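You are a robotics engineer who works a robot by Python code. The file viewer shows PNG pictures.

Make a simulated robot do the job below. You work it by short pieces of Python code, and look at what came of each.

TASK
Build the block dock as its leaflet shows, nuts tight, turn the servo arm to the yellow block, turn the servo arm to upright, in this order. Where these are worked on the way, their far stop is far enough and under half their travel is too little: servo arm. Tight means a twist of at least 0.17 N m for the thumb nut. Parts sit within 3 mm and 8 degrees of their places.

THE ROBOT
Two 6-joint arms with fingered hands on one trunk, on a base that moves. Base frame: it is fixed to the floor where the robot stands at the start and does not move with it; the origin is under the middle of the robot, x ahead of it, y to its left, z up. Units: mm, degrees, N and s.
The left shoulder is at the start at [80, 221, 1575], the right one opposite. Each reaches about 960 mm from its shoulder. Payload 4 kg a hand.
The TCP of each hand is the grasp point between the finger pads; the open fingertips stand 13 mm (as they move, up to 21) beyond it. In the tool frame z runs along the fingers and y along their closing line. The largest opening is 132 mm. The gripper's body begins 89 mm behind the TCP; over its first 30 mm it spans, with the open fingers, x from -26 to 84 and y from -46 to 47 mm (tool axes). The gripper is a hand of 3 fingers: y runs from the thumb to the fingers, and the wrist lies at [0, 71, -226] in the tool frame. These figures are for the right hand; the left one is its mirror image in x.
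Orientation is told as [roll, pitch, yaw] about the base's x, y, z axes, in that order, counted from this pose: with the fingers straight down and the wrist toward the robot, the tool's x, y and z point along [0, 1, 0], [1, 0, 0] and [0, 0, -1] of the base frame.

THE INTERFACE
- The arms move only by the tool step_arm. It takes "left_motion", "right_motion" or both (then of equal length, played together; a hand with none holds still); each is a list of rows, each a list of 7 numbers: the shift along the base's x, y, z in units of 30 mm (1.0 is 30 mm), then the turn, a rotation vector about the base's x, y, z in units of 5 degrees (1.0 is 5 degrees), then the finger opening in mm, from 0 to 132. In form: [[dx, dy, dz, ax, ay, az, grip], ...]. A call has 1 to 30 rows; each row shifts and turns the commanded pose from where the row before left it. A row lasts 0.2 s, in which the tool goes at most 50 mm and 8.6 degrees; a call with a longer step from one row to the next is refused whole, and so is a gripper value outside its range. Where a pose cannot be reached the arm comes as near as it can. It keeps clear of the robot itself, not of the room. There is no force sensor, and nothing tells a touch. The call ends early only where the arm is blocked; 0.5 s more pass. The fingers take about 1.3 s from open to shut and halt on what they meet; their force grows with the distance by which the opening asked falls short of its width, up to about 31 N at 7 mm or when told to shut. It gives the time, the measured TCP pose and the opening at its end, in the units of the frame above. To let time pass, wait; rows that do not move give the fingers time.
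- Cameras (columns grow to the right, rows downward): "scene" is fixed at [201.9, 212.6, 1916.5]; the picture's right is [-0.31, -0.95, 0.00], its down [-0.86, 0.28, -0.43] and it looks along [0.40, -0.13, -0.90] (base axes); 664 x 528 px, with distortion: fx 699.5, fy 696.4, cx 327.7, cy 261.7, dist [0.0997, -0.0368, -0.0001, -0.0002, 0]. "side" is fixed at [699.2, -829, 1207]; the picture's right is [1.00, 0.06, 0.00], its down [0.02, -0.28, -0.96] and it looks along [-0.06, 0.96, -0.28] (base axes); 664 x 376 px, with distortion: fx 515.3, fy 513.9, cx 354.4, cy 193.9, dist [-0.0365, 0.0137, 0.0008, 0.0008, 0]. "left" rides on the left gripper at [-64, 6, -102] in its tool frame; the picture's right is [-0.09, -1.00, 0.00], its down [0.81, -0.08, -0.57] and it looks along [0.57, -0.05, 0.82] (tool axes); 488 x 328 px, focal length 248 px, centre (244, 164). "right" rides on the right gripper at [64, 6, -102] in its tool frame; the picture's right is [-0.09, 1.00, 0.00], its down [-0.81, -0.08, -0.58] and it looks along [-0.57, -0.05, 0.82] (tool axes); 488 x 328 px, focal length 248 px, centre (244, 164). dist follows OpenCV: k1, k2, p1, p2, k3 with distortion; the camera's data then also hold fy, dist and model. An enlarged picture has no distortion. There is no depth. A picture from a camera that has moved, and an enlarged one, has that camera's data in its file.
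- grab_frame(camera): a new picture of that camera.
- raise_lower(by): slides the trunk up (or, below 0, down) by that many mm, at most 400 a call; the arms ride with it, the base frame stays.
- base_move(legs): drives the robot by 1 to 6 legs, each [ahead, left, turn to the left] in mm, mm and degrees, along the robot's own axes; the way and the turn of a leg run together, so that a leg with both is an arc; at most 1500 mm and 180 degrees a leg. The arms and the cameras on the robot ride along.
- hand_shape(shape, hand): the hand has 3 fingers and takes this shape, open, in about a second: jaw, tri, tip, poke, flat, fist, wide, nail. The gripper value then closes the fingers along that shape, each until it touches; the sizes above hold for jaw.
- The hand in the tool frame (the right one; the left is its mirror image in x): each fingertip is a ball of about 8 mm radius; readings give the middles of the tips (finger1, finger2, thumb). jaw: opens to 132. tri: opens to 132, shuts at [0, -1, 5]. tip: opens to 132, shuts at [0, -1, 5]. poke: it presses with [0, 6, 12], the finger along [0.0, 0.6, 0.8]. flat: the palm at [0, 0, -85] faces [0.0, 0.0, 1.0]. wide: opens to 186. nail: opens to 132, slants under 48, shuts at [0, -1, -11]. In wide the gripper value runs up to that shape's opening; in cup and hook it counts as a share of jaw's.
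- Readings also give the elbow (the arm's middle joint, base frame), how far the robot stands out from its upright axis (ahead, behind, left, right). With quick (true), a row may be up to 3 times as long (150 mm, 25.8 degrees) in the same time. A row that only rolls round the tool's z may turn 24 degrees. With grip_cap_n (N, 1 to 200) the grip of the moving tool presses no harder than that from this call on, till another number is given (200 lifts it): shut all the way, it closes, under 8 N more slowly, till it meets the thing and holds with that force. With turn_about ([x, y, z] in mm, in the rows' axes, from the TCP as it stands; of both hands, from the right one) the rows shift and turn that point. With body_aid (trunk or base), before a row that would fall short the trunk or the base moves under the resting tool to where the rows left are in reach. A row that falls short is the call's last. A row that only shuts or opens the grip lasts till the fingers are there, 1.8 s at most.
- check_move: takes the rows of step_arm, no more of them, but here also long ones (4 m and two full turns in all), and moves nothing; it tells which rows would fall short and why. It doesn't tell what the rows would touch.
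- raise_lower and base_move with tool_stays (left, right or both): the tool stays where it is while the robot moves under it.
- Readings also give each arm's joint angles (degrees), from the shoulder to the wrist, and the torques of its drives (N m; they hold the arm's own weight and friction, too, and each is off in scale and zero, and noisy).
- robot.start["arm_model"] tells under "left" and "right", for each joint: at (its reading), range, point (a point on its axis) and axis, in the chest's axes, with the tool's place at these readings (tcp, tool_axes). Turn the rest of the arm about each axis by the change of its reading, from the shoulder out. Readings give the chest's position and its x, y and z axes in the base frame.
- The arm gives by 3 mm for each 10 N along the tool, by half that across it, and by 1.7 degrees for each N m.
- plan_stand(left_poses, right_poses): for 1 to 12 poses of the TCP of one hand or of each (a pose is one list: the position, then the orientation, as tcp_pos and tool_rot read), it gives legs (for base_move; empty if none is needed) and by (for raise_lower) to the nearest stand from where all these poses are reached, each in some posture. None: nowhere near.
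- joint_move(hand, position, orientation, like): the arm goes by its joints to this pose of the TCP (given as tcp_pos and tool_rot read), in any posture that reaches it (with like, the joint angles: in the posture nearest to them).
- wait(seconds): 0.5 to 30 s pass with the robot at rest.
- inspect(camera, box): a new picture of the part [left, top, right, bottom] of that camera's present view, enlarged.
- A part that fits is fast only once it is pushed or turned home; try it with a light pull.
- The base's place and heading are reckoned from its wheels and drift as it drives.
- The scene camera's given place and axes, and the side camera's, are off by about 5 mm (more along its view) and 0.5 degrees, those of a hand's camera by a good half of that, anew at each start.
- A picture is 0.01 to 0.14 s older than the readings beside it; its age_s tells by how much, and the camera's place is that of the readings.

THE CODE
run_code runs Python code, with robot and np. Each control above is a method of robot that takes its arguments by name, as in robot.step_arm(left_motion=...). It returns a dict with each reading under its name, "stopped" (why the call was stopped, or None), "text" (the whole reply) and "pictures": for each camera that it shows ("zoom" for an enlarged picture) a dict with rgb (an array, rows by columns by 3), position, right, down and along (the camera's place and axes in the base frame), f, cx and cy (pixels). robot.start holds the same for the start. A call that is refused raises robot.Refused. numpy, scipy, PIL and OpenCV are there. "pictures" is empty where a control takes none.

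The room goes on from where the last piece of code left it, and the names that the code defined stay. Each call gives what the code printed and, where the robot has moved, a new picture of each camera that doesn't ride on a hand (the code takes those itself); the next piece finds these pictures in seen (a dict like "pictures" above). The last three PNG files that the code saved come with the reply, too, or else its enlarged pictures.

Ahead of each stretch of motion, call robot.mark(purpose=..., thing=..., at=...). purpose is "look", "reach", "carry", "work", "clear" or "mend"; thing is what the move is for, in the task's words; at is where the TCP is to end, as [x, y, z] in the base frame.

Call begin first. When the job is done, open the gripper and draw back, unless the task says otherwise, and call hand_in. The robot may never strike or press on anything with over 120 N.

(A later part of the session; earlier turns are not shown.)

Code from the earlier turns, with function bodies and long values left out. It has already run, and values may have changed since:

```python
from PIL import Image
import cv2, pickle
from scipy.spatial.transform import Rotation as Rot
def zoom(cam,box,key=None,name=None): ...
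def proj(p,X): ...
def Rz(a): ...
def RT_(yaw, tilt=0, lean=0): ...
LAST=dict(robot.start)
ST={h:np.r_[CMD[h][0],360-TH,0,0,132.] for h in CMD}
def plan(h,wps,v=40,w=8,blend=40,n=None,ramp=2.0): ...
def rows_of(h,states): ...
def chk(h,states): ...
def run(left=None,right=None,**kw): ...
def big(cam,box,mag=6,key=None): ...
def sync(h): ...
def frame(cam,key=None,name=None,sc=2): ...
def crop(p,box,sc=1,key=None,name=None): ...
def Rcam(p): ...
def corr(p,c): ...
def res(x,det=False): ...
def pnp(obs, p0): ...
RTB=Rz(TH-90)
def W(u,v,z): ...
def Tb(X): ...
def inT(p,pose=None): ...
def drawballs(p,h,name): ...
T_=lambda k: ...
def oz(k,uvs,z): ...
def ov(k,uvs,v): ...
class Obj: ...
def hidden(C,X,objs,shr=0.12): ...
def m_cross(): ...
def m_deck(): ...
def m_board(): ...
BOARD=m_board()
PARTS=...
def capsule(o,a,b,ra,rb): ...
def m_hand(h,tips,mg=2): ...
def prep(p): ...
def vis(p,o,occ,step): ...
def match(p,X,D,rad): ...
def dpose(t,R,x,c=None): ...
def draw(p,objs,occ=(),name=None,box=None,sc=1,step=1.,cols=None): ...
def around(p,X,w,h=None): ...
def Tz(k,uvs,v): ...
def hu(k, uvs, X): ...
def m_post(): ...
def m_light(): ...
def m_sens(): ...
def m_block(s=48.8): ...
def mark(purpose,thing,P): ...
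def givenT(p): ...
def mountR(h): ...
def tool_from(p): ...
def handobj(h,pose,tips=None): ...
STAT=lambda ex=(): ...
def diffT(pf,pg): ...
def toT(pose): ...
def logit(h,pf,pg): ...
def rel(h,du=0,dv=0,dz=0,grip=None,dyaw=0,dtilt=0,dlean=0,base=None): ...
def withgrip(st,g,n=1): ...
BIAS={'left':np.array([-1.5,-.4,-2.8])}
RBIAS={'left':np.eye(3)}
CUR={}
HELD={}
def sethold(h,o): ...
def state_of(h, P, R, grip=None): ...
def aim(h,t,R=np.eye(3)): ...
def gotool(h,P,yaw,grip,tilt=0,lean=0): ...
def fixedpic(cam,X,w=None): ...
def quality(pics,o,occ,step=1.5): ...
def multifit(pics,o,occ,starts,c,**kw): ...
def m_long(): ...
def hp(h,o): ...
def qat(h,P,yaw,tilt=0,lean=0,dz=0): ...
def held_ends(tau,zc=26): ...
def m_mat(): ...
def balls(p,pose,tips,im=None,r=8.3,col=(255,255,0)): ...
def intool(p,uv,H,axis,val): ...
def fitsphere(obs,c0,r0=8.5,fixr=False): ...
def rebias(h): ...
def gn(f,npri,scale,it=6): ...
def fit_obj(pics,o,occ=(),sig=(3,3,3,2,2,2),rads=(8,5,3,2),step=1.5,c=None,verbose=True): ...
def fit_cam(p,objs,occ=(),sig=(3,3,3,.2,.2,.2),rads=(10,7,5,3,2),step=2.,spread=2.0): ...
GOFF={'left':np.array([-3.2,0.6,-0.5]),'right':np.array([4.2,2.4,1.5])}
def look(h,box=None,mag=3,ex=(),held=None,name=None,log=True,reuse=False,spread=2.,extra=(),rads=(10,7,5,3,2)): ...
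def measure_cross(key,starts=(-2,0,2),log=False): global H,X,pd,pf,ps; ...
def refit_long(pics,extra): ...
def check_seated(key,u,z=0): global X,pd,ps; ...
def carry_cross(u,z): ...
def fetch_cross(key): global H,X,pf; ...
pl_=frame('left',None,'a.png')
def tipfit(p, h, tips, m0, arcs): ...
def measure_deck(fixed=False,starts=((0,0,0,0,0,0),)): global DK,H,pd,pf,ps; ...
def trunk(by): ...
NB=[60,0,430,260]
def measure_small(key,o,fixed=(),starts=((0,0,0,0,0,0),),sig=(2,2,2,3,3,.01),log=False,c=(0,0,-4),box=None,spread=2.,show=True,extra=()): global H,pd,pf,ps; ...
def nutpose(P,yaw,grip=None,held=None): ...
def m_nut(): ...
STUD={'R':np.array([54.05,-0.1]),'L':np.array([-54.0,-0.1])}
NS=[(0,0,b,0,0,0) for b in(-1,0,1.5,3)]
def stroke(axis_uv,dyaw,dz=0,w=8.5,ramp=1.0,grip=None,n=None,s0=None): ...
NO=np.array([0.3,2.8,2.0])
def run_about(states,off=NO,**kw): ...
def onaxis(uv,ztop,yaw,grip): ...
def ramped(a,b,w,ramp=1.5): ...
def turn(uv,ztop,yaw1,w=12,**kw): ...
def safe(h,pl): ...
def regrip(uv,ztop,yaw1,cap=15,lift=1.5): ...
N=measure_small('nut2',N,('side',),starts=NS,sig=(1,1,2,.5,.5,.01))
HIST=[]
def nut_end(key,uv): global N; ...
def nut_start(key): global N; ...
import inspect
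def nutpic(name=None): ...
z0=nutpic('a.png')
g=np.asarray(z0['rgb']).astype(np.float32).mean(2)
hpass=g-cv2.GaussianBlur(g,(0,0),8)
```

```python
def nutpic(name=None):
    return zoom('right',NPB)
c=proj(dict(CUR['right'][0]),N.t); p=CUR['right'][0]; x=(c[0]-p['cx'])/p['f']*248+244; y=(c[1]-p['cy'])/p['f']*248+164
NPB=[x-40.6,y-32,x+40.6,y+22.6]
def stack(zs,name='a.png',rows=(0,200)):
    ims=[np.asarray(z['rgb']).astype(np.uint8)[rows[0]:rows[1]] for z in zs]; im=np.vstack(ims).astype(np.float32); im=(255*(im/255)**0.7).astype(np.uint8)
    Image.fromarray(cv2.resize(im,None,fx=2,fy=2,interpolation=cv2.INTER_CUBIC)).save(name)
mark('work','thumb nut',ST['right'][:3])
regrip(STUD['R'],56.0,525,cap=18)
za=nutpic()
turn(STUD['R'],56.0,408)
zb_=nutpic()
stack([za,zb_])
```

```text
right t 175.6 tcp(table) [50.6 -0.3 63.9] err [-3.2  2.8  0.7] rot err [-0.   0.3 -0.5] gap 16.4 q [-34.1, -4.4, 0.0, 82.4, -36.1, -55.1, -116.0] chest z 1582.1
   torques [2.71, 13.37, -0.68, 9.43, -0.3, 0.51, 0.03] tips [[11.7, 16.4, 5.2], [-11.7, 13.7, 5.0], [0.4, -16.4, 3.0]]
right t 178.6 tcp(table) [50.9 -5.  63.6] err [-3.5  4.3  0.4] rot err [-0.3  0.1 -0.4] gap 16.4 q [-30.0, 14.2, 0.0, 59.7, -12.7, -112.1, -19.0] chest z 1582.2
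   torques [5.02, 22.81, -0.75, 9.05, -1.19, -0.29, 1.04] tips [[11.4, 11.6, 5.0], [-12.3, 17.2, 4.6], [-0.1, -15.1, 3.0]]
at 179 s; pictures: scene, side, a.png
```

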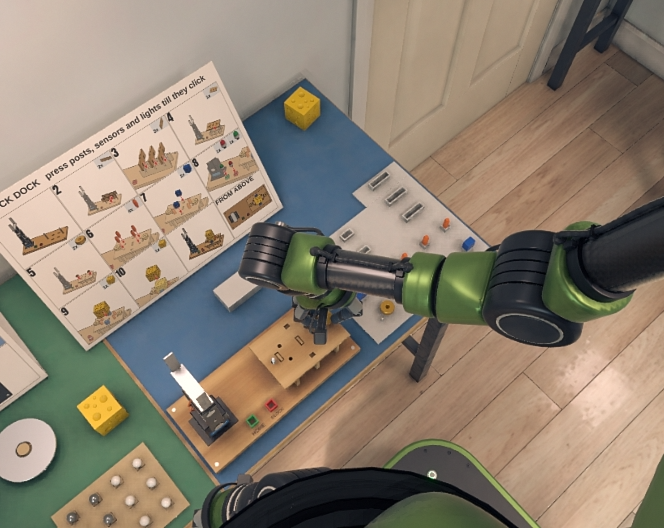

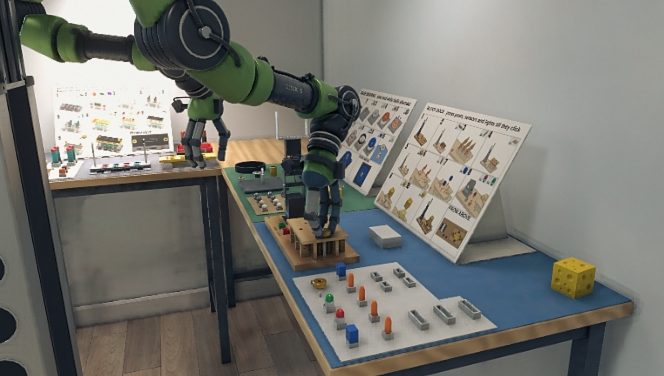

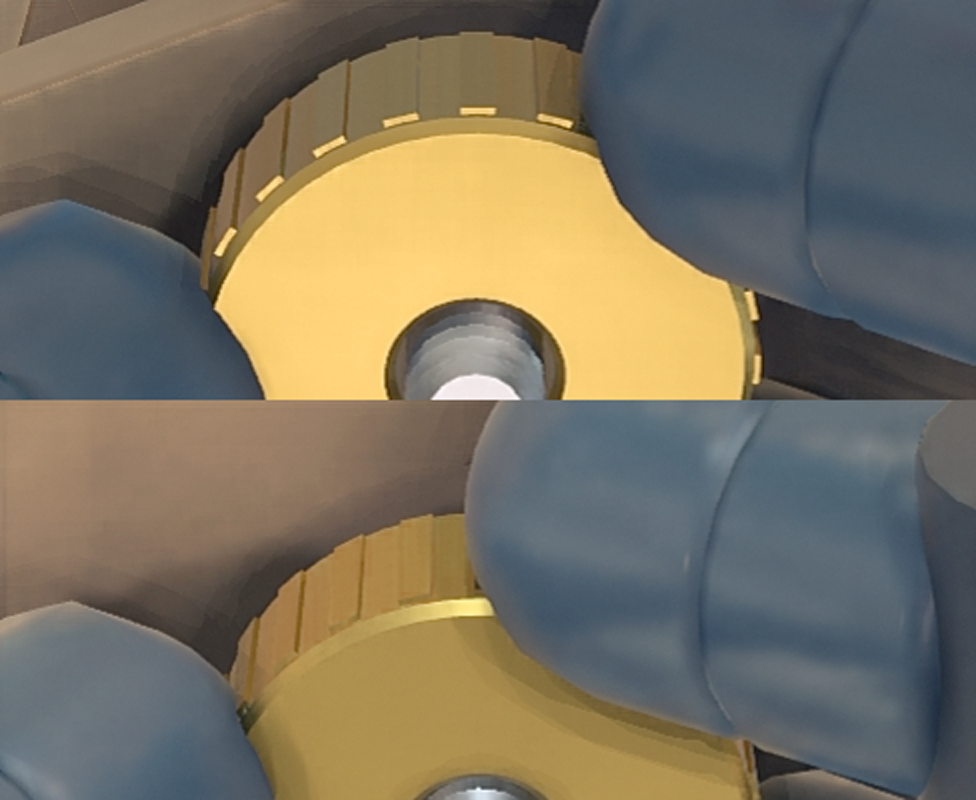

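```python
GOFF['right']=np.array([1.5,2.5,1.0]); HELD['right']=(NO.copy()+[-3,0,0],(RTB.T@RT_(ST['right'][3])).T)
N=measure_small('nut2',N,('side',),starts=NS,sig=(1,1,2,.5,.5,.01))
print(Rot.from_matrix(RBIAS['right']).as_rotvec(degrees=True))
print(LAST['right_joint torques'])
```

```text
cam q [0.71, 0.7, 0.7, 0.7, 0.7, 0.7, 0.7] n 544 moved [-1.07 -0.74 -0.76  0.33 -0.    0.22] sd [0.14 0.11 0.13 0.04 0.05 0.03]
  tool [54.12 -3.71 57.22] cam-given [0.4 1.8 0.2] bias [-1.07 -2.26 -5.98] [ 0.1 -0.1  0. ]
  q 0.809 [54.14 -0.61 55.1 ] [ 0.99 -0.54  0.01]
  q 0.805 [54.13 -0.59 55.09] [ 0.96 -0.58  0.01]
  q 0.749 [54.19 -0.51 55.2 ] [ 0.45 -0.17  0.03]
  in hand [-2.32  2.06  2.12]
  sd [0.1 0.1 0.1 0.7 0.7 0. ]
[ 0.1 -0.1  0. ]
[5.02, 22.81, -0.75, 9.05, -1.19, -0.29, 1.04]
at 179 s; pictures: a.png, b.png
```

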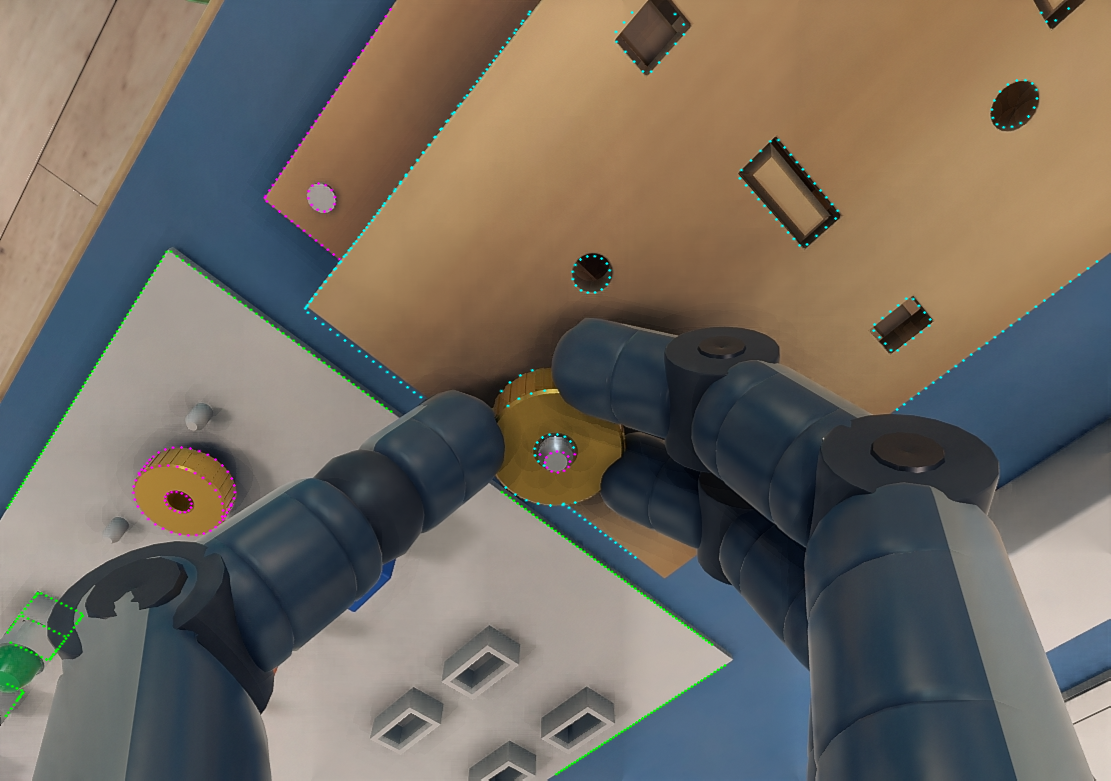

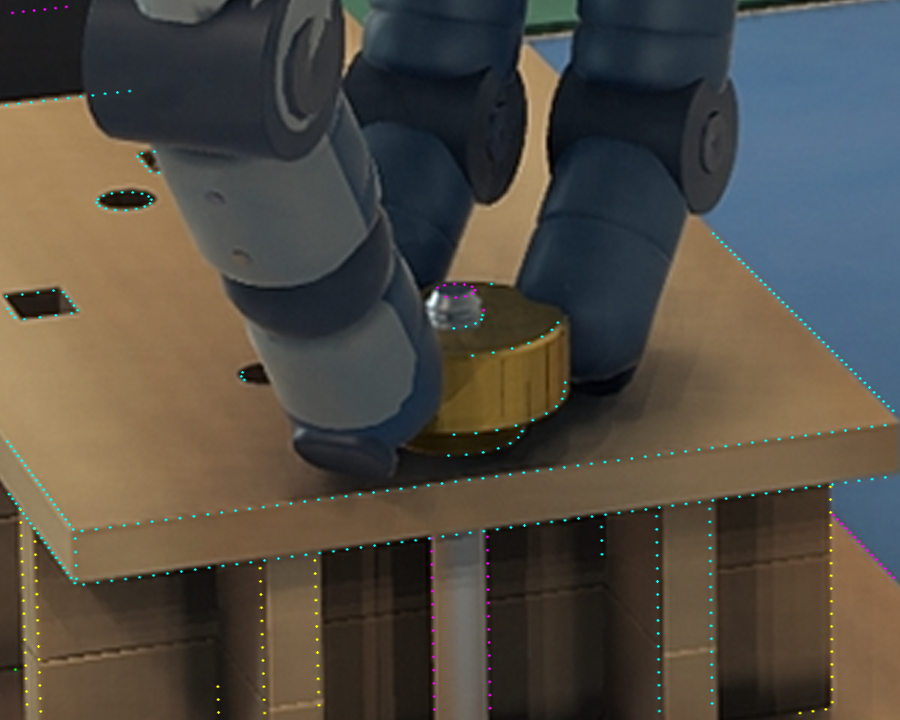

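```python
def sidenut(uv):
    q=fixedpic('side',[uv[0],uv[1],50]); return crop(q,around(q,[uv[0],uv[1],50],122,80),4)
def stack2(zs,name):
    im=np.vstack([np.asarray(z['rgb']).astype(np.uint8) for z in zs]).astype(np.float32); im=(255*(im/255)**0.6).astype(np.uint8); Image.fromarray(im).save(name)
s1=sidenut(STUD['R']); h1=nutpic()
turn(STUD['R'],56.0,381,w=8,grip_cap_n=24)
s2=sidenut(STUD['R']); h2=nutpic()
stack([h1,h2]); stack2([s1,s2],'b.png')
```

```text
right t 180.1 tcp(table) [47.7 -7.1 62.9] err [-4.8  6.5 -0.3] rot err [0.1 0.2 0. ] gap 14.9 q [-26.0, 14.9, 0.0, 58.8, 3.3, -113.6, 4.5] chest z 1583.7
   torques [8.64, 20.7, -0.29, 8.95, -1.72, -1.03, 1.65] tips [[12.2, 6.0, 2.6], [-12.0, 18.0, 5.9], [0.5, -13.5, 1.8]]
at 180 s; pictures: scene, side, a.png, b.png
```

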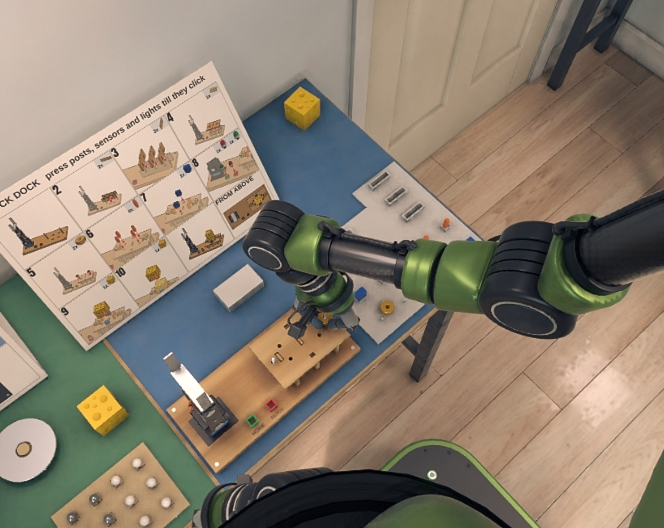

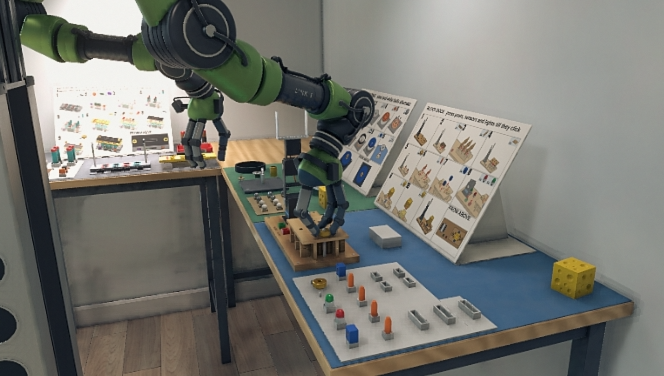

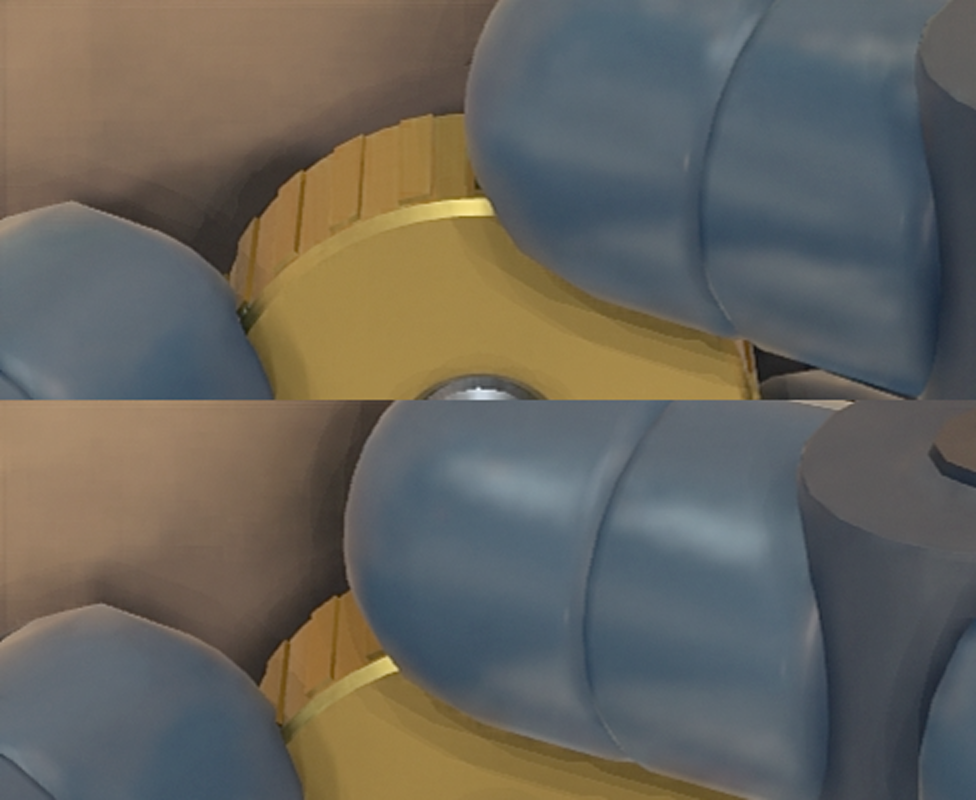

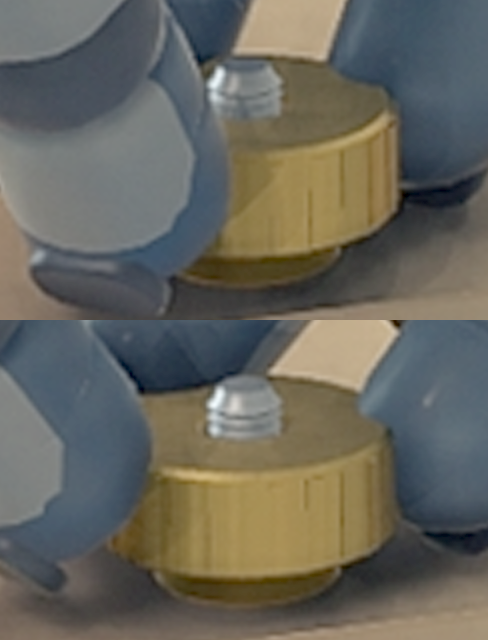

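```python
GOFF['right']=np.array([0.5,2.5,0.5]); 
pf,H=look('right',box=NB,ex=('nut2',),held=N,name='a.png')
print(Rot.from_matrix(RBIAS['right']).as_rotvec(degrees=True))
print(H.R.T@(np.array([54.05,-.1,55])-H.t))
```

```text
cam q [0.7, 0.7, 0.7, 0.7, 0.7, 0.7, 0.58] n 409 moved [-1.19 -1.58  0.21  0.43 -0.05  0.24] sd [0.15 0.21 0.14 0.08 0.06 0.03]
  tool [51.07 -4.68 57.69] cam-given [-0.7  0.9  0.7] bias [-3.11 -2.37 -5.51] [0.1 0.2 0.3]
[0.1 0.2 0.3]
[-4.4  3.2  2.7]
at 180 s; pictures: a.png
```

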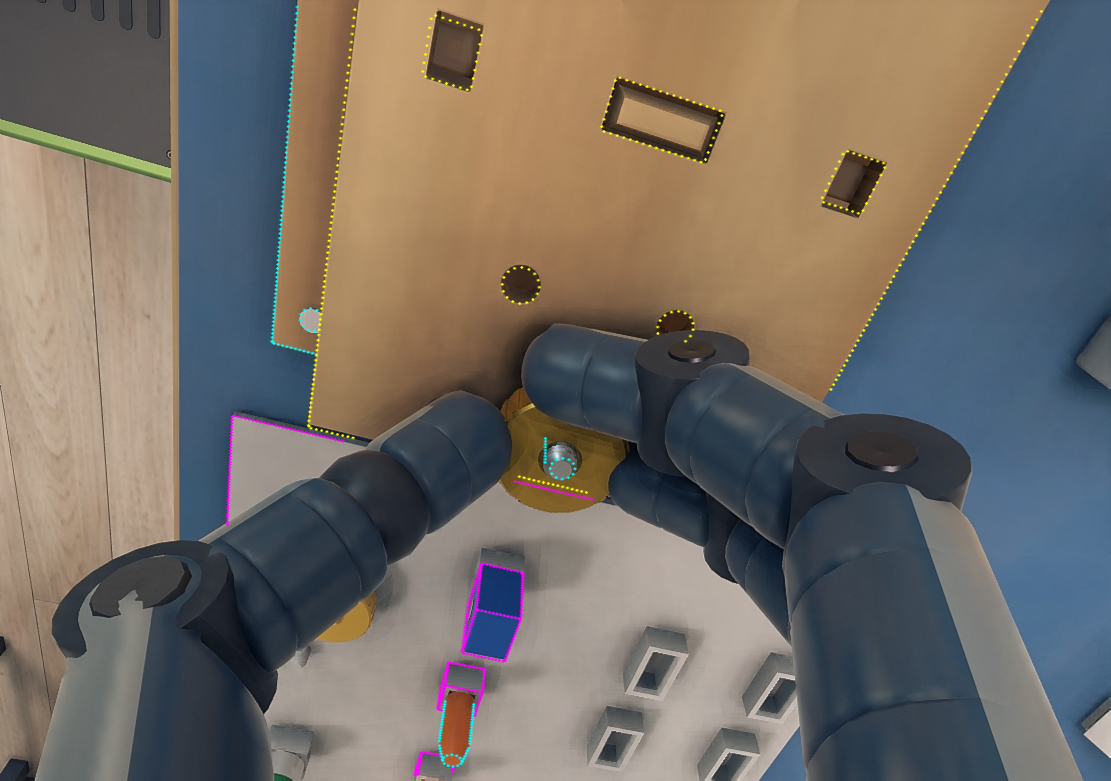

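```python
PARTS['nut2']=N.at(np.array([54.05,-0.1,55.05]),np.eye(3))
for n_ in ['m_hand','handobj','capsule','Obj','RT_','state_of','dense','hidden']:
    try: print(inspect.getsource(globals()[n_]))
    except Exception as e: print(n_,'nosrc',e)
print({k:(v.t.round(1).tolist()) for k,v in PARTS.items()})
```

```text
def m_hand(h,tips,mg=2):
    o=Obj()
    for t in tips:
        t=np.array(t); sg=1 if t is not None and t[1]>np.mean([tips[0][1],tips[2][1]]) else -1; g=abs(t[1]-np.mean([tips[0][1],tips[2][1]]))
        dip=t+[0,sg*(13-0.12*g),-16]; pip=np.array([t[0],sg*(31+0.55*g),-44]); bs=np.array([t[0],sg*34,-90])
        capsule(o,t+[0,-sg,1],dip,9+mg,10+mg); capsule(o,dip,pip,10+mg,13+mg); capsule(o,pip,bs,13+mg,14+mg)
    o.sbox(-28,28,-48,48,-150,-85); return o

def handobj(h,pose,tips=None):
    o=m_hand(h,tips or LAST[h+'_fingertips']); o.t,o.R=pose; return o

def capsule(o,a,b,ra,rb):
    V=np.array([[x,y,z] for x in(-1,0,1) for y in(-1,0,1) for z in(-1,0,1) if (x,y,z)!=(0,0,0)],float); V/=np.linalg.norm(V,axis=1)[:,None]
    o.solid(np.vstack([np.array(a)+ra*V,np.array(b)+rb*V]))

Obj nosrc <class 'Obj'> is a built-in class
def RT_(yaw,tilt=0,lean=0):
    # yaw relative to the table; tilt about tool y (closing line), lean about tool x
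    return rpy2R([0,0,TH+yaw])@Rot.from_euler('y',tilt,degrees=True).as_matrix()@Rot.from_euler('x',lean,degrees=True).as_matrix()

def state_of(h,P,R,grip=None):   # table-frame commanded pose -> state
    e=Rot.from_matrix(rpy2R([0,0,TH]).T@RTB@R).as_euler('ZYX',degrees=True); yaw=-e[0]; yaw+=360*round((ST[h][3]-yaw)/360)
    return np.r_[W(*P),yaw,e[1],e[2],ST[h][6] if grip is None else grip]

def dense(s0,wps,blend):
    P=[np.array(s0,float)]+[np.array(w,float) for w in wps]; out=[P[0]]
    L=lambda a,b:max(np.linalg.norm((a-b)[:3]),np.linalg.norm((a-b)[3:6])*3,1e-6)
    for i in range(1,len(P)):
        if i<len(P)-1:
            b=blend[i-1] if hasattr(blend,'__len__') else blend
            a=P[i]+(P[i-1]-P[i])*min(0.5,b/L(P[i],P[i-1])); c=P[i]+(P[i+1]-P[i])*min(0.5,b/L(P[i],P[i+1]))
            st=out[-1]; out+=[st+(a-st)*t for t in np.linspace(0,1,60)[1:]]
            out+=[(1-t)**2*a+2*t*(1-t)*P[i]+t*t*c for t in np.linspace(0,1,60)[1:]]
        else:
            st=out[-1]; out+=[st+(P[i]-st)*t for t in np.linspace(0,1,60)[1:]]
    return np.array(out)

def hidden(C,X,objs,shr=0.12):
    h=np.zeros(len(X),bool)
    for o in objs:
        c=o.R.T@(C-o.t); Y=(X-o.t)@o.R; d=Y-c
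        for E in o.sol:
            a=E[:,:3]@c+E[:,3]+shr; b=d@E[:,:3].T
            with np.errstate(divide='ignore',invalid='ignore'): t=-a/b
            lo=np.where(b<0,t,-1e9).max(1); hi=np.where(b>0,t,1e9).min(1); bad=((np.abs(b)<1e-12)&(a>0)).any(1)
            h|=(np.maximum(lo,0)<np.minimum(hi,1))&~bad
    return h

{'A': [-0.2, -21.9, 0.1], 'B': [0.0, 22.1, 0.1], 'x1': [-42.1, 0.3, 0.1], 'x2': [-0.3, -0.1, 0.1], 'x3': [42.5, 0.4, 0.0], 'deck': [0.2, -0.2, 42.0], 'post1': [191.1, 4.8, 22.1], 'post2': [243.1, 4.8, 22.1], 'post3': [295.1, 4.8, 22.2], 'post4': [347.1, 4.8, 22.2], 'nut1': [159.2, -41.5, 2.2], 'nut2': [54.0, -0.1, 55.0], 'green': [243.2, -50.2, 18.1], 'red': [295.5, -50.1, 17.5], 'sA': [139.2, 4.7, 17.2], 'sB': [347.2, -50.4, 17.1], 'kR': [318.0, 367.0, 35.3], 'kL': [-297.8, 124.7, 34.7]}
at 180 s; pictures: none, as the robot has not moved
```

```python
def hsph(h,g):
    out=[]
    for t,r0 in (([12,g/2+8,5],8.2),([-12,g/2+8,5],8.2),([0,-g/2-9,4],9)):
        t=np.array(t,float); sg=np.sign(t[1]); gg=abs(t[1])
        dip=t+[0,sg*(13-0.12*gg),-16]; pip=np.array([t[0],sg*(31+0.55*gg),-44]); bs=np.array([t[0],sg*34,-90])
        for a,b,ra,rb in((t,dip,r0,10),(dip,pip,10,13),(pip,bs,13,14)):
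            for s in np.linspace(0,1,8): out.append([*(a+(b-a)*s),ra+(rb-ra)*s])
        out.append([*(t+[0,sg*1,7]),3.5])
    for x in(-8,8):
        for y in(-28,0,28):
            for z in(-105,-130): out.append([x,y,z,21])
    sx=1 if h=='right' else -1
    for x in(40,64): out.append([sx*x,6,-112,23])
    for f in np.linspace(0,1,5): out.append([0,71*f,-150-76*f,45])
    return np.array(out)
def dbox(X,c,sx,sy,z0,z1,yaw=0):
    Y=(X-[c[0],c[1],(z0+z1)/2])@Rz(yaw); q=np.abs(Y)-[sx/2,sy/2,(z1-z0)/2]; return np.linalg.norm(np.maximum(q,0),axis=1)+np.minimum(q.max(1),0)
def dcyl(X,c,r,z0,z1):
    q=np.c_[np.linalg.norm(X[:,:2]-np.array(c[:2]),axis=1)-r,np.abs(X[:,2]-(z0+z1)/2)-(z1-z0)/2]; return np.linalg.norm(np.maximum(q,0),axis=1)+np.minimum(q.max(1),0)
def obstacles():
    Ob={}
    for k,o in PARTS.items():
        t=o.t.copy(); yw=Rot.from_matrix(o.R).as_euler('xyz',degrees=True)[2]
        if k.startswith('post'): Ob[k]=lambda X,t=t:np.minimum(dcyl(X,t,4.85,t[2]-24,t[2]-5),dcyl(X,t,3.6,t[2]-24,t[2]))
        if k.startswith('nut'): Ob[k]=lambda X,t=t:dcyl(X,t,12.2,t[2]-13,t[2])
        if k in('sA','sB'): Ob[k]=lambda X,t=t,yw=yw:dbox(X,t,17.8,12.6,t[2]-19.5,t[2],yw)
        if k in('green','red'): Ob[k]=lambda X,t=t:np.minimum(dcyl(X,t,7.5,t[2]-19,t[2]-11),dcyl(X,t,6,t[2]-19,t[2]))
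        if k in('kL','kR'): Ob[k]=lambda X,t=t,yw=yw:dbox(X,t,48.8,48.8,t[2]-48.8,t[2],yw)
    Ob['deck']=lambda X:dbox(X,(0.2,-.15),136,92,0,42)
    Ob['board']=lambda X:dbox(X,(-70,0),310,124,-14,0)
    Ob['table']=lambda X:X[:,2]+11.2
    for k in'RL': Ob['stud'+k]=lambda X,k=k:dcyl(X,STUD[k],3,42,58)
    Ob['sockR']=lambda X:dbox(X,(-96.8,-42.3),14.4,14.4,0,10.2); Ob['sockG']=lambda X:dbox(X,(-134.8,-42.3),14.4,14.4,0,10.2)
    Ob['servo']=lambda X:np.minimum.reduce([dbox(X,(-180,0),34,48,0,65),dbox(X,(-180,0),60,60,0,5),dbox(X,(-180,0),32,30,0,200),dbox(X,(-180,0),20,72,190,256)])
    Ob['ped']=lambda X:dbox(X,(-8,155),80,50,-14,10)
    Ob['leaf']=lambda X:np.where((X[:,0]>-280)&(X[:,0]<170),((235+0.55*(X[:,2]+14))-X[:,1])/1.14,1e3)
    for i,c in enumerate([(140,-50),(191,-50)]): Ob['pin%d'%i]=lambda X,c=c:dcyl(X,c,2.5,-12,0)
    return Ob
def clear(h,P,R,g,ex=(),n=3,Ob=None):
    s=hsph(h,g); X=s[:,:3]@R.T+P; res=sorted((round(float((f(X)-s[:,3]).min()),1),k) for k,f in (Ob or obstacles()).items() if k not in ex); return res[:n]
def RTt(yaw,tilt=0,lean=0): return RTB.T@RT_(yaw,tilt,lean)
def clearpath(h,pl,ex=()):
    Ob=obstacles(); res={}
    for i,s in enumerate(pl):
        for d,k in clear(h,Tb(s[:3])+BIAS[h],RTt(*s[3:6]),s[6],ex,4,Ob):
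            if k not in res or d<res[k][0]: res[k]=(d,i)
    print('  clear',sorted(res.items(),key=lambda x:x[1])[:5])
for yaw in range(240,400,10):
    R=RTt(yaw); P=np.array([159.2,-41.5,3.8])-R@[0,0.5,0]
    print(yaw,clear('right',P,R,34,('nut1','table')),qat('right',P,yaw))
for yaw in range(220,540,20):
    R=RTt(yaw); P=np.array([-54,0,55+2.2])-R@[0.3,2.8,0]
    print(yaw,clear('right',P,R,42,('studL','deck')),qat('right',P,yaw))
print(BOARD.t, [ (np.round(E[:, :],1)) for E in BOARD.sol[:1]])
```

```text
240 [(-4.1, 'pin1'), (10.6, 'pin0'), (11.3, 'sA')] [  0. -10.  76.  44. -54.  96.]
250 [(0.1, 'pin1'), (7.0, 'pin0'), (17.6, 'sA')] [  1.  -8.  74.  45. -61.  88.]
260 [(0.1, 'pin1'), (3.3, 'pin0'), (24.2, 'sA')] [  2.  -6.  73.  44. -68.  80.]
270 [(-4.1, 'pin1'), (-0.3, 'pin0'), (19.4, 'post1')] [  2.  -4.  71.  42. -74.  73.]
280 [(-6.3, 'pin1'), (-3.6, 'pin0'), (13.2, 'post1')] [  2.  -2.  69.  40. -80.  66.]
290 [(-5.8, 'pin0'), (-3.9, 'pin1'), (7.8, 'post1')] [  1.  -0.  67.  37. -85.  59.]
300 [(-5.4, 'pin0'), (0.6, 'pin1'), (3.9, 'post1')] [ -0.   1.  65.  34. -89.  52.]
310 [(-2.9, 'pin0'), (2.7, 'post1'), (5.3, 'pin1')] [ -1.   3.  63.  30. -93.  45.]
320 [(0.5, 'pin0'), (5.1, 'post1'), (10.0, 'pin1')] [ -2.   5.  61.  26. -97.  38.]
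330 [(4.1, 'pin0'), (5.5, 'post1'), (8.3, 'sA')] [ -4.   6.  59.  21. -99.  30.]
340 [(2.1, 'sA'), (2.8, 'post1'), (7.8, 'pin0')] [  -6.    7.   58.   16. -102.   23.]
350 [(-3.9, 'sA'), (3.6, 'post1'), (11.4, 'pin0')] [  -7.    8.   57.   11. -103.   15.]
360 [(-5.9, 'sA'), (7.3, 'post1'), (14.8, 'pin0')] [  -9.    8.   56.    6. -104.    8.]
370 [(-3.4, 'sA'), (12.6, 'post1'), (18.1, 'pin0')] [ -11.    8.   56.    0. -104.    0.]
380 [(0.1, 'sA'), (16.5, 'pin1'), (16.7, 'pin0')] [ -13.    8.   56.   -5. -104.   -7.]
390 [(-5.3, 'sA'), (12.0, 'pin1'), (13.3, 'pin0')] [ -15.    8.   57.  -10. -103.  -15.]
220 [(41.7, 'board'), (52.3, 'sockR'), (52.9, 'table')] [-38.   2.  73.   3. -36. 175.]
240 [(41.7, 'board'), (50.7, 'nut2'), (52.9, 'table')] [-34.   3.  72.  26. -42. 140.]
260 [(41.7, 'board'), (47.4, 'servo'), (49.9, 'nut2')] [-31.   6.  69.  38. -53. 114.]
280 [(41.7, 'board'), (42.7, 'sockR'), (47.5, 'servo')] [-30.   9.  65.  42. -66.  94.]
300 [(37.2, 'sockR'), (41.7, 'board'), (50.4, 'nut2')] [-29.  13.  59.  41. -78.  78.]
320 [(36.2, 'sockR'), (41.7, 'board'), (46.3, 'servo')] [-30.  18.  53.  37. -88.  62.]
340 [(29.2, 'servo'), (40.1, 'sockR'), (41.7, 'board')] [-31.  23.  46.  30. -95.  46.]
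360 [(23.3, 'servo'), (41.7, 'board'), (47.1, 'sockR')] [ -33.   27.   39.   21. -100.   30.]
380 [(26.2, 'servo'), (41.7, 'board'), (52.9, 'table')] [ -36.   30.   33.   10. -102.   14.]
400 [(34.1, 'servo'), (41.7, 'board'), (52.9, 'table')] [ -38.   31.   32.   -1. -102.   -2.]
420 [(18.2, 'servo'), (41.7, 'board'), (48.9, 'sockR')] [ -41.   29.   34.  -13. -102.  -18.]
440 [(10.9, 'servo'), (41.7, 'board'), (42.0, 'sockR')] [-43.  26.  40. -23. -99. -34.]
460 [(10.9, 'servo'), (37.7, 'sockR'), (41.7, 'board')] [-45.  22.  47. -32. -94. -50.]
480 [(18.0, 'servo'), (37.4, 'sockR'), (41.7, 'board')] [-47.  17.  54. -38. -85. -66.]
500 [(33.6, 'servo'), (38.8, 'sockR'), (41.7, 'board')] [-47.  12.  61. -41. -75. -82.]
520 [(36.9, 'sockR'), (41.7, 'board'), (52.9, 'table')] [-46.   8.  66. -41. -62. -99.]
[0. 0. 0.] [array([[  -1. ,   -0. ,   -0. , -225.5],
       [   0. ,   -1. ,    0. ,  -65. ],
       [  -0. ,   -0. ,   -1. ,  -14. ],
       [  -0. ,   -0. ,    1. ,   -0. ],
       [   0. ,    1. ,   -0. ,  -65. ],
       [   1. ,   -0. ,   -0. ,  -74.9]])]
at 180 s; pictures: none, as the robot has not moved
```

```python
BIAS['right']=np.array([1.3,-0.8,-5.5]); RBIAS['right']=np.eye(3)
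R=RTt(333); Pn=np.array([159.2,-41.5,3.8])-R@[0,0.5,0]
o=ST['right'].copy(); o[6]=44
w1=rel('right',2,0,16,grip=46,dyaw=-12); w2=gotool('right',Pn+[-25,3,62],338,40); w3=gotool('right',Pn+[0,0,14],333,34)
s_=ST['right'].copy(); ST['right']=o.copy(); pl=np.vstack([o,plan('right',[w1,w2,w3],v=28,blend=[10,25])]); ST['right']=s_
chk('right',pl); clearpath('right',pl[1:],('table',))
```

```text
right 11 rows; qmin [ -25.    3.    0.   58.    3. -116.    3.] qmax [  -5.   15.    0.   75.   21. -105.   32.] maxstep 6.0
  clear [('deck', (2.5, 0)), ('sA', (6.0, 8)), ('nut2', (6.6, 3)), ('post1', (9.4, 9)), ('nut1', (9.4, 9))]
at 180 s; pictures: none, as the robot has not moved
```

```python
print([j['range'] for j in robot.start['arm_model']['right']['joints']] if 'joints' in robot.start['arm_model']['right'] else robot.start['arm_model']['right'])
w1=rel('right',9,-3,9,grip=48,dyaw=-16); w2=gotool('right',Pn+[-28,3,56],335,40); w3=gotool('right',Pn+[0,0,14],333,34)
s_=ST['right'].copy(); ST['right']=o.copy(); pl=np.vstack([o,plan('right',[w1,w2,w3],v=26,blend=[10,25])]); ST['right']=s_
chk('right',pl); clearpath('right',pl[1:],('table',))
print(robot.check_move(right_motion=rows_of('right',pl))['text'])
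```

```text
{'at': [-2.55, 44.02, 0.0, 32.28, 1.81, -116.12, 2.75], 'range': [[-107.0, 107.0], [-66.0, 124.0], [0.0, 0.0], [2.0, 147.0], [-164.0, 164.0], [-115.0, 115.0], [-172.0, 172.0]], 'point': [[73.5, -221.1, 104.0], [73.9, -221.1, 0.4], [152.3, -217.6, -80.2], [362.4, -208.2, -241.8], [459.9, -203.9, -304.2], [685.8, -193.8, -358.4], [641.2, -193.8, -412.3]], 'axis': [[0.0039, 0.0002, -1.0], [0.0445, -0.999, 0.0], [0.0, 0.0, 0.0], [0.0445, -0.999, 0.0], [0.9715, 0.0432, -0.2331], [0.0371, -0.9988, -0.0307], [-0.6379, 0.0, -0.7701]], 'slides': [False, False, False, False, False, False, False], 'tcp': [616.6, -193.8, -584.5], 'tool_axes': [[-0.0001, 1.0, 0.0001], [1.0, 0.0001, 0.0064], [0.0064, 0.0001, -1.0]]}
right 11 rows; qmin [ -25.    3.    0.   58.    3. -115.    3.] qmax [  -5.   15.    0.   74.   22. -105.   34.] maxstep 6.0
  clear [('deck', (1.2, 0)), ('nut2', (3.5, 3)), ('sA', (5.6, 8)), ('nut1', (9.4, 9)), ('post1', (9.4, 9))]
every row is in reach
right fingertips at the last pose, as now bent (base frame): [[605.0, -12.0, 828.0], [615.0, -37.0, 825.0], [584.0, -23.0, 829.0]]
at 180 s; pictures: scene, side
```

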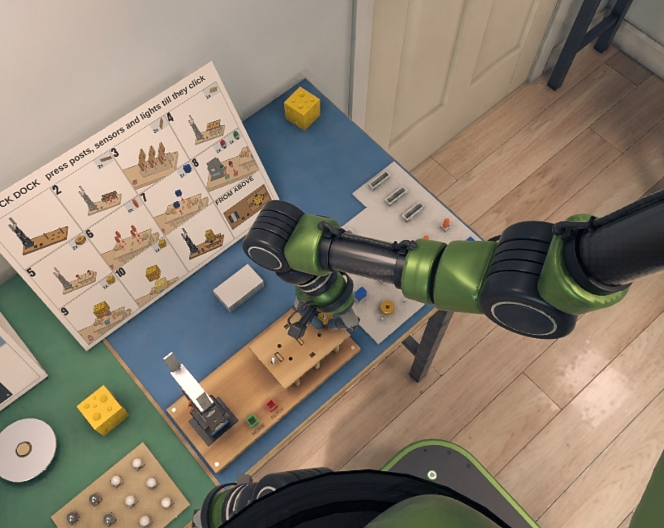

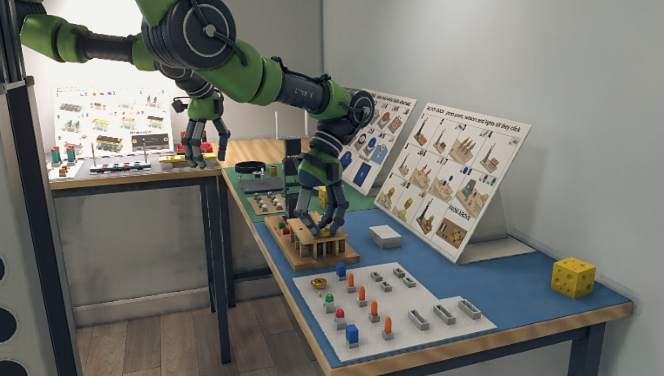

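```python
o[6]=50
w1=rel('right',10,-3,15,grip=54,dyaw=-26); w2=gotool('right',Pn+[-28,-2,60],335,40); w3=gotool('right',Pn+[0,0,14],333,34)
s_=ST['right'].copy(); ST['right']=o.copy(); pl=plan('right',[w1,w2,w3],v=26,blend=[10,25]); ST['right']=s_
chk('right',pl); clearpath('right',pl,('table',))
assert 'every row' in robot.check_move(right_motion=rows_of('right',np.vstack([o,pl])))['text']
mark('clear','thumb nut',w1[:3]); run(right=np.array([o]))
mark('reach','thumb nut',w3[:3]); run(right=pl)
GOFF['right']=np.array([3,3,1.2])
pf,H=look('right',box=NB,name='a.png')
print(H.R.T@(PARTS['nut1'].t-H.t))
```

```text
right 11 rows; qmin [ -25.    2.    0.   59.    4. -115.    5.] qmax [  -5.   15.    0.   75.   22. -105.   35.] maxstep 6.0
  clear [('deck', (1.2, 0)), ('sA', (6.2, 9)), ('nut1', (9.4, 10)), ('post1', (9.4, 10)), ('nut2', (9.8, 1))]
right t 181.7 tcp(table) [51.  -4.4 63.2] err [-2.   3.2  0. ] rot err [ 0.1 -0.1 -0.4] gap 51.0 q [-25.6, 14.8, 0.0, 59.1, 3.2, -113.6, 4.7] chest z 1582.6
right t 184.6 tcp(table) [155.3 -44.2  22.4] err [-3.   2.4 -0.9] rot err [-0.1  0.  -0.3] gap 34.2 q [-5.4, 3.2, 0.0, 66.7, 20.5, -104.3, 31.1] chest z 1582.1
  cam q [0.65, 0.65, 0.59, 0.54, 0.32, 0.23, 0.21] n 341 moved [-0.45  2.52 -0.86  0.18 -0.08 -0.12] sd [0.22 0.28 0.21 0.13 0.09 0.05]
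  tool [159.01 -41.58  16.74] cam-given [2.6 5.5 0.3] bias [ 1.33 -0.44 -6.56] [ 0.2 -0.1 -0.3]
[-0.2  0.1 14.5]
at 185 s; pictures: scene, side, a.png
```

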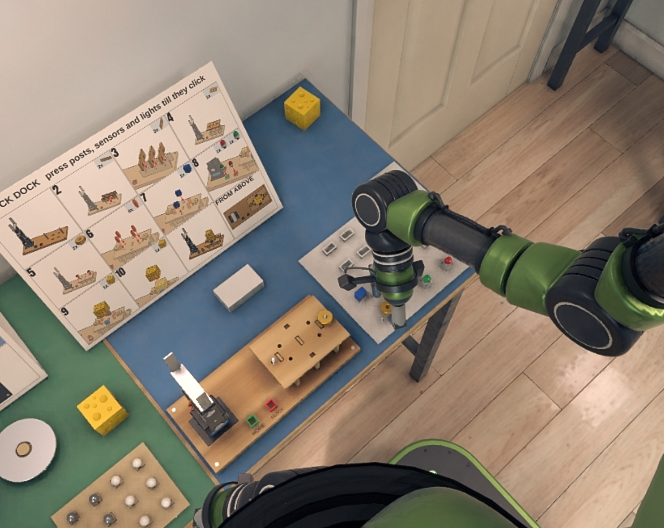

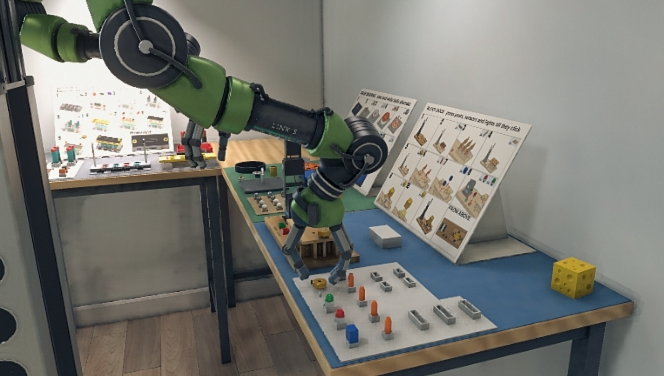

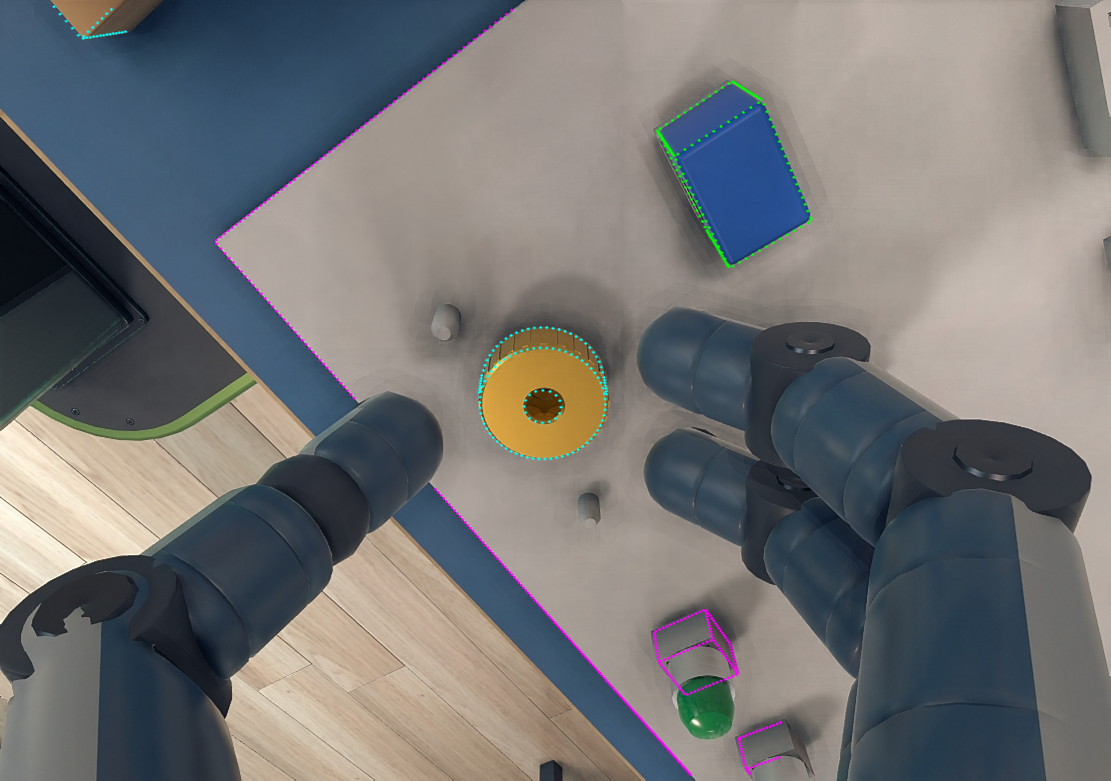

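```python
R=RTt(333); Pn=np.array([159.2,-41.5,3.8])-R@[0.2,2.0,0]
g=gotool('right',Pn,333,34); mark('reach','thumb nut',g[:3])
run(right=withgrip(plan('right',[g],v=8),0),grip_cap_n=10)
print(LAST['right_fingertips'])
N=PARTS['nut1']; HELD['right']=(np.array([0.3,2.8,1.6]),RTt(333).T)
N=measure_small('nut1',N,(),starts=NS[1:2],sig=(2,2,.3,3,3,.01))
```

```text
right t 186.9 tcp(table) [155.7 -45.   10.7] err [-2.1  1.4  0.3] rot err [-0.1  0.  -0.3] gap 16.5 q [-5.5, 4.1, 0.0, 63.3, 20.3, -102.0, 30.3] chest z 1582.1
[[12.6, 14.3, 5.2], [-11.9, 16.7, 4.3], [-0.1, -17.2, 3.9]]
  cam q [0.69, 0.69, 0.68, 0.55, 0.51, 0.46, 0.08] n 224 moved [-1.64  0.73 -0.84  0.13 -0.03 -0.06] sd [0.23 0.25 0.21 0.12 0.1  0.06]
  tool [158.44 -43.04   4.49] cam-given [1.4 3.7 0.4] bias [ 1.31 -0.1  -5.88] [ 0.1 -0.1 -0.3]
  q 0.710 [158.84 -41.9    2.61] [-0.31 -0.18 -0.29]
  in hand [0.17 1.19 1.88]
  sd [0.3 0.2 0.5 1.7 0.9 0. ]
at 187 s; pictures: scene, side, a.png
```

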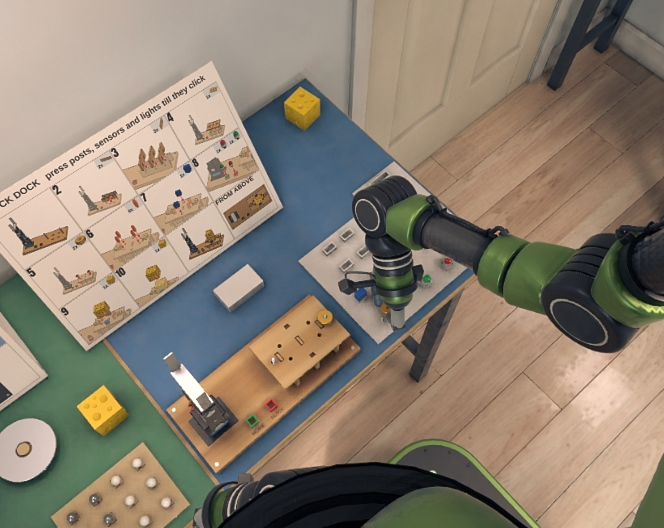

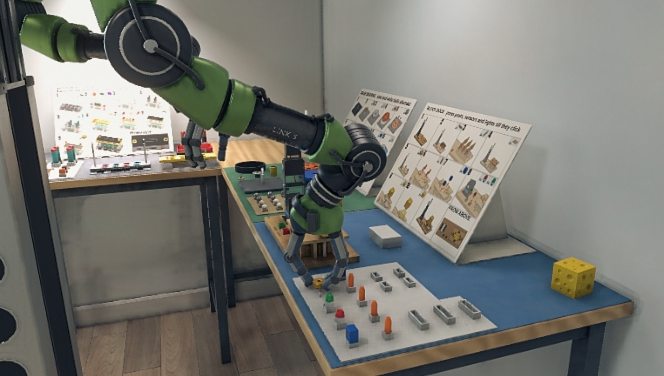

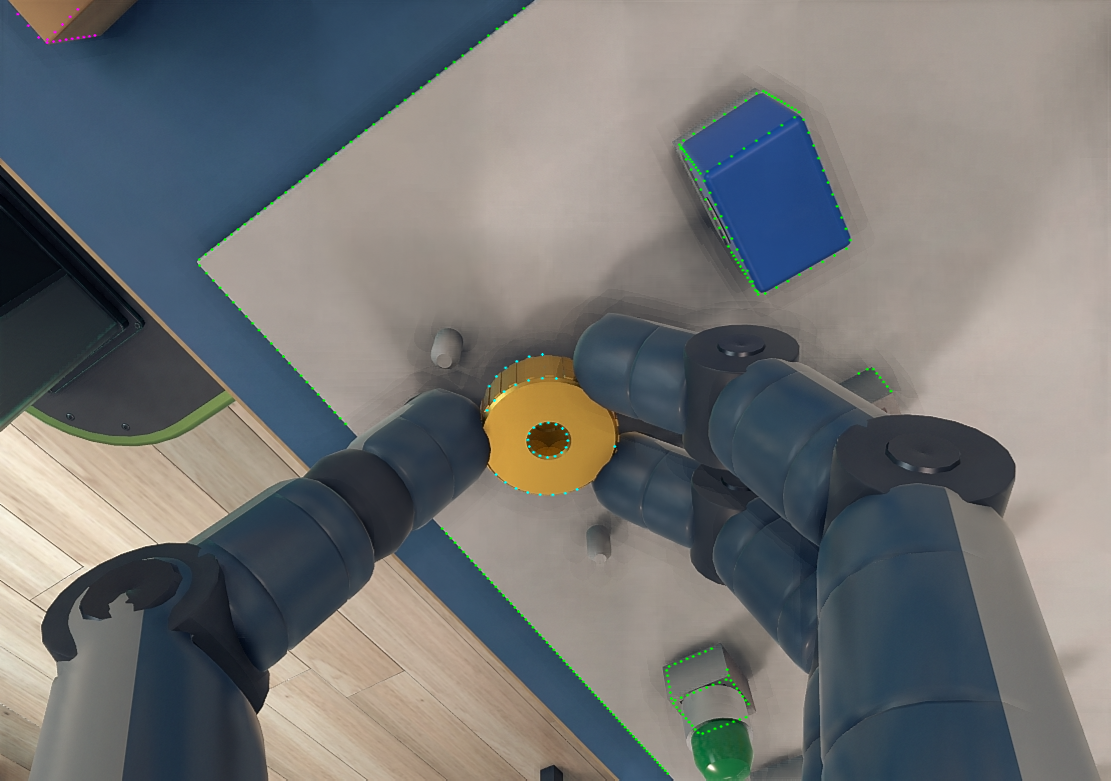

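```python
w1=rel('right',0,0,45); BIAS['right']=np.array([0.5,-1.0,-5.6])
w2=nutpose([95,-35,100],335,0); w3=nutpose([-54,-0.1,100],398,0); w4=nutpose([-54,-0.1,75],398,0)
pl=safe('right',plan('right',[w1,w2,w3,w4],v=32,blend=[25,40,15])); chk('right',pl)
pl_=pl.copy(); pl_[:,6]=20; clearpath('right',pl_,('table','nut1'))
mark('carry','thumb nut',w4[:3]); run(right=pl)
GOFF['right']=np.array([1.5,2.5,0.8])
N=measure_small('nut1',N,('side',),starts=NS,sig=(2,2,2,3,3,.01))
```

```text
right 14 rows; qmin [ -39.    1.    0.   44.    0. -120.   -0.] qmax [  -5.   26.    0.   81.   25. -104.   41.] maxstep 8.0
Traceback (most recent call last):
  File "code111", line 4, in <module>
    pl=safe('right',plan('right',[w1,w2,w3,w4],v=32,blend=[25,40,15])); chk('right',pl)
  File "code92", line 4, in safe
    if not okk: chk(h,pl); raise Exception('path out of range')
                           ^^^^^^^^^^^^^^^^^^^^^^^^^^^^^^^^^^^^
Exception: path out of range
at 187 s; pictures: none, as the robot has not moved
```

```python
best=[]
for y2 in(315,325):
  for y25 in(325,335,345):
    w1=rel('right',0,0,45,dyaw=-4)
    w2=nutpose([100,-38,88],y2,0); w25=nutpose([0,-20,90],y25,0); w3=nutpose([-54,-0.1,88],398,0); w4=nutpose([-54,-0.1,75],398,0)
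    pl=plan('right',[w1,w2,w25,w3,w4],v=32,blend=[25,40,30,8]); print(y2,y25,end=' '); chk('right',pl)
```

```text
315 325 right 18 rows; qmin [ -39.   -1.    0.   44.    0. -115.   -0.] qmax [  -5.   26.    0.   82.   35. -103.   61.] maxstep 9.0
315 335 right 17 rows; qmin [ -39.   -0.    0.   44.    0. -115.   -0.] qmax [  -5.   26.    0.   82.   33. -104.   57.] maxstep 9.0
315 345 right 16 rows; qmin [ -39.   -0.    0.   44.    0. -115.   -0.] qmax [  -5.   26.    0.   82.   32. -104.   56.] maxstep 9.0
325 325 right 18 rows; qmin [ -39.    0.    0.   44.    0. -115.   -0.] qmax [  -5.   26.    0.   81.   34. -104.   59.] maxstep 7.0
325 335 right 17 rows; qmin [ -39.    0.    0.   44.    0. -115.   -0.] qmax [  -5.   26.    0.   81.   31. -103.   53.] maxstep 7.0
325 345 right 16 rows; qmin [ -39.    0.    0.   44.    0. -116.   -0.] qmax [  -5.   26.    0.   81.   29. -103.   49.] maxstep 7.0
at 187 s; pictures: none, as the robot has not moved
```

```python
w1=rel('right',0,0,45,dyaw=-4)
w2=nutpose([100,-38,88],324,0); w25=nutpose([0,-20,88],338,0); w3=nutpose([-52,-1,82],385,0); w4=nutpose([-54,-0.1,75],398,0)
pl=plan('right',[w1,w2,w25,w3,w4],v=32,blend=[25,40,30,8]); chk('right',pl); safe('right',pl)
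pl_=pl.copy(); pl_[:,6]=20; clearpath('right',pl_,('table','nut1'))
mark('carry','thumb nut',w4[:3]); run(right=pl)
GOFF['right']=np.array([1.5,2.5,0.8])
N=measure_small('nut1',N,('side',),starts=NS,sig=(2,2,2,3,3,.01))
```

```text
right 16 rows; qmin [ -39.    0.    0.   44.    0. -113.   -0.] qmax [  -5.   26.    0.   81.   31. -104.   52.] maxstep 7.0
  clear [('pin0', (5.3, 0)), ('sA', (7.8, 0)), ('pin1', (12.6, 0)), ('studL', (13.0, 11)), ('post1', (14.9, 0))]
right t 190.6 tcp(table) [-56.2  -2.4  81.7] err [-2.5  2.6 -0.8] rot err [-0.2 -0.2 -0.2] gap 15.6 q [-39.1, 26.6, 0.0, 43.7, 0.3, -110.4, 0.8] chest z 1585.8
  cam q [0.66, 0.57, 0.57, 0.56, 0.5, 0.46, 0.4] n 588 moved [-2.7  -0.31 -0.13  0.28  0.16 -0.08] sd [0.14 0.22 0.17 0.06 0.05 0.03]
  tool [-52.93  -0.36  77.12] cam-given [-1.2  2.2  0.7] bias [ 0.71 -0.43 -5.36] [ 0.2 -0.  -0.2]
  q 0.756 [-53.77   1.04  74.24] [-1.84 -0.61 64.75]
  q 0.756 [-53.78   1.04  74.25] [-1.82 -0.61 64.74]
  q 0.720 [-53.71   1.26  74.7 ] [-0.75  2.69 64.72]
  in hand [-0.18  1.62  2.88]
  sd [0.1 0.1 0.1 1.  1.  0. ]
at 191 s; pictures: scene, side, a.png, b.png
```

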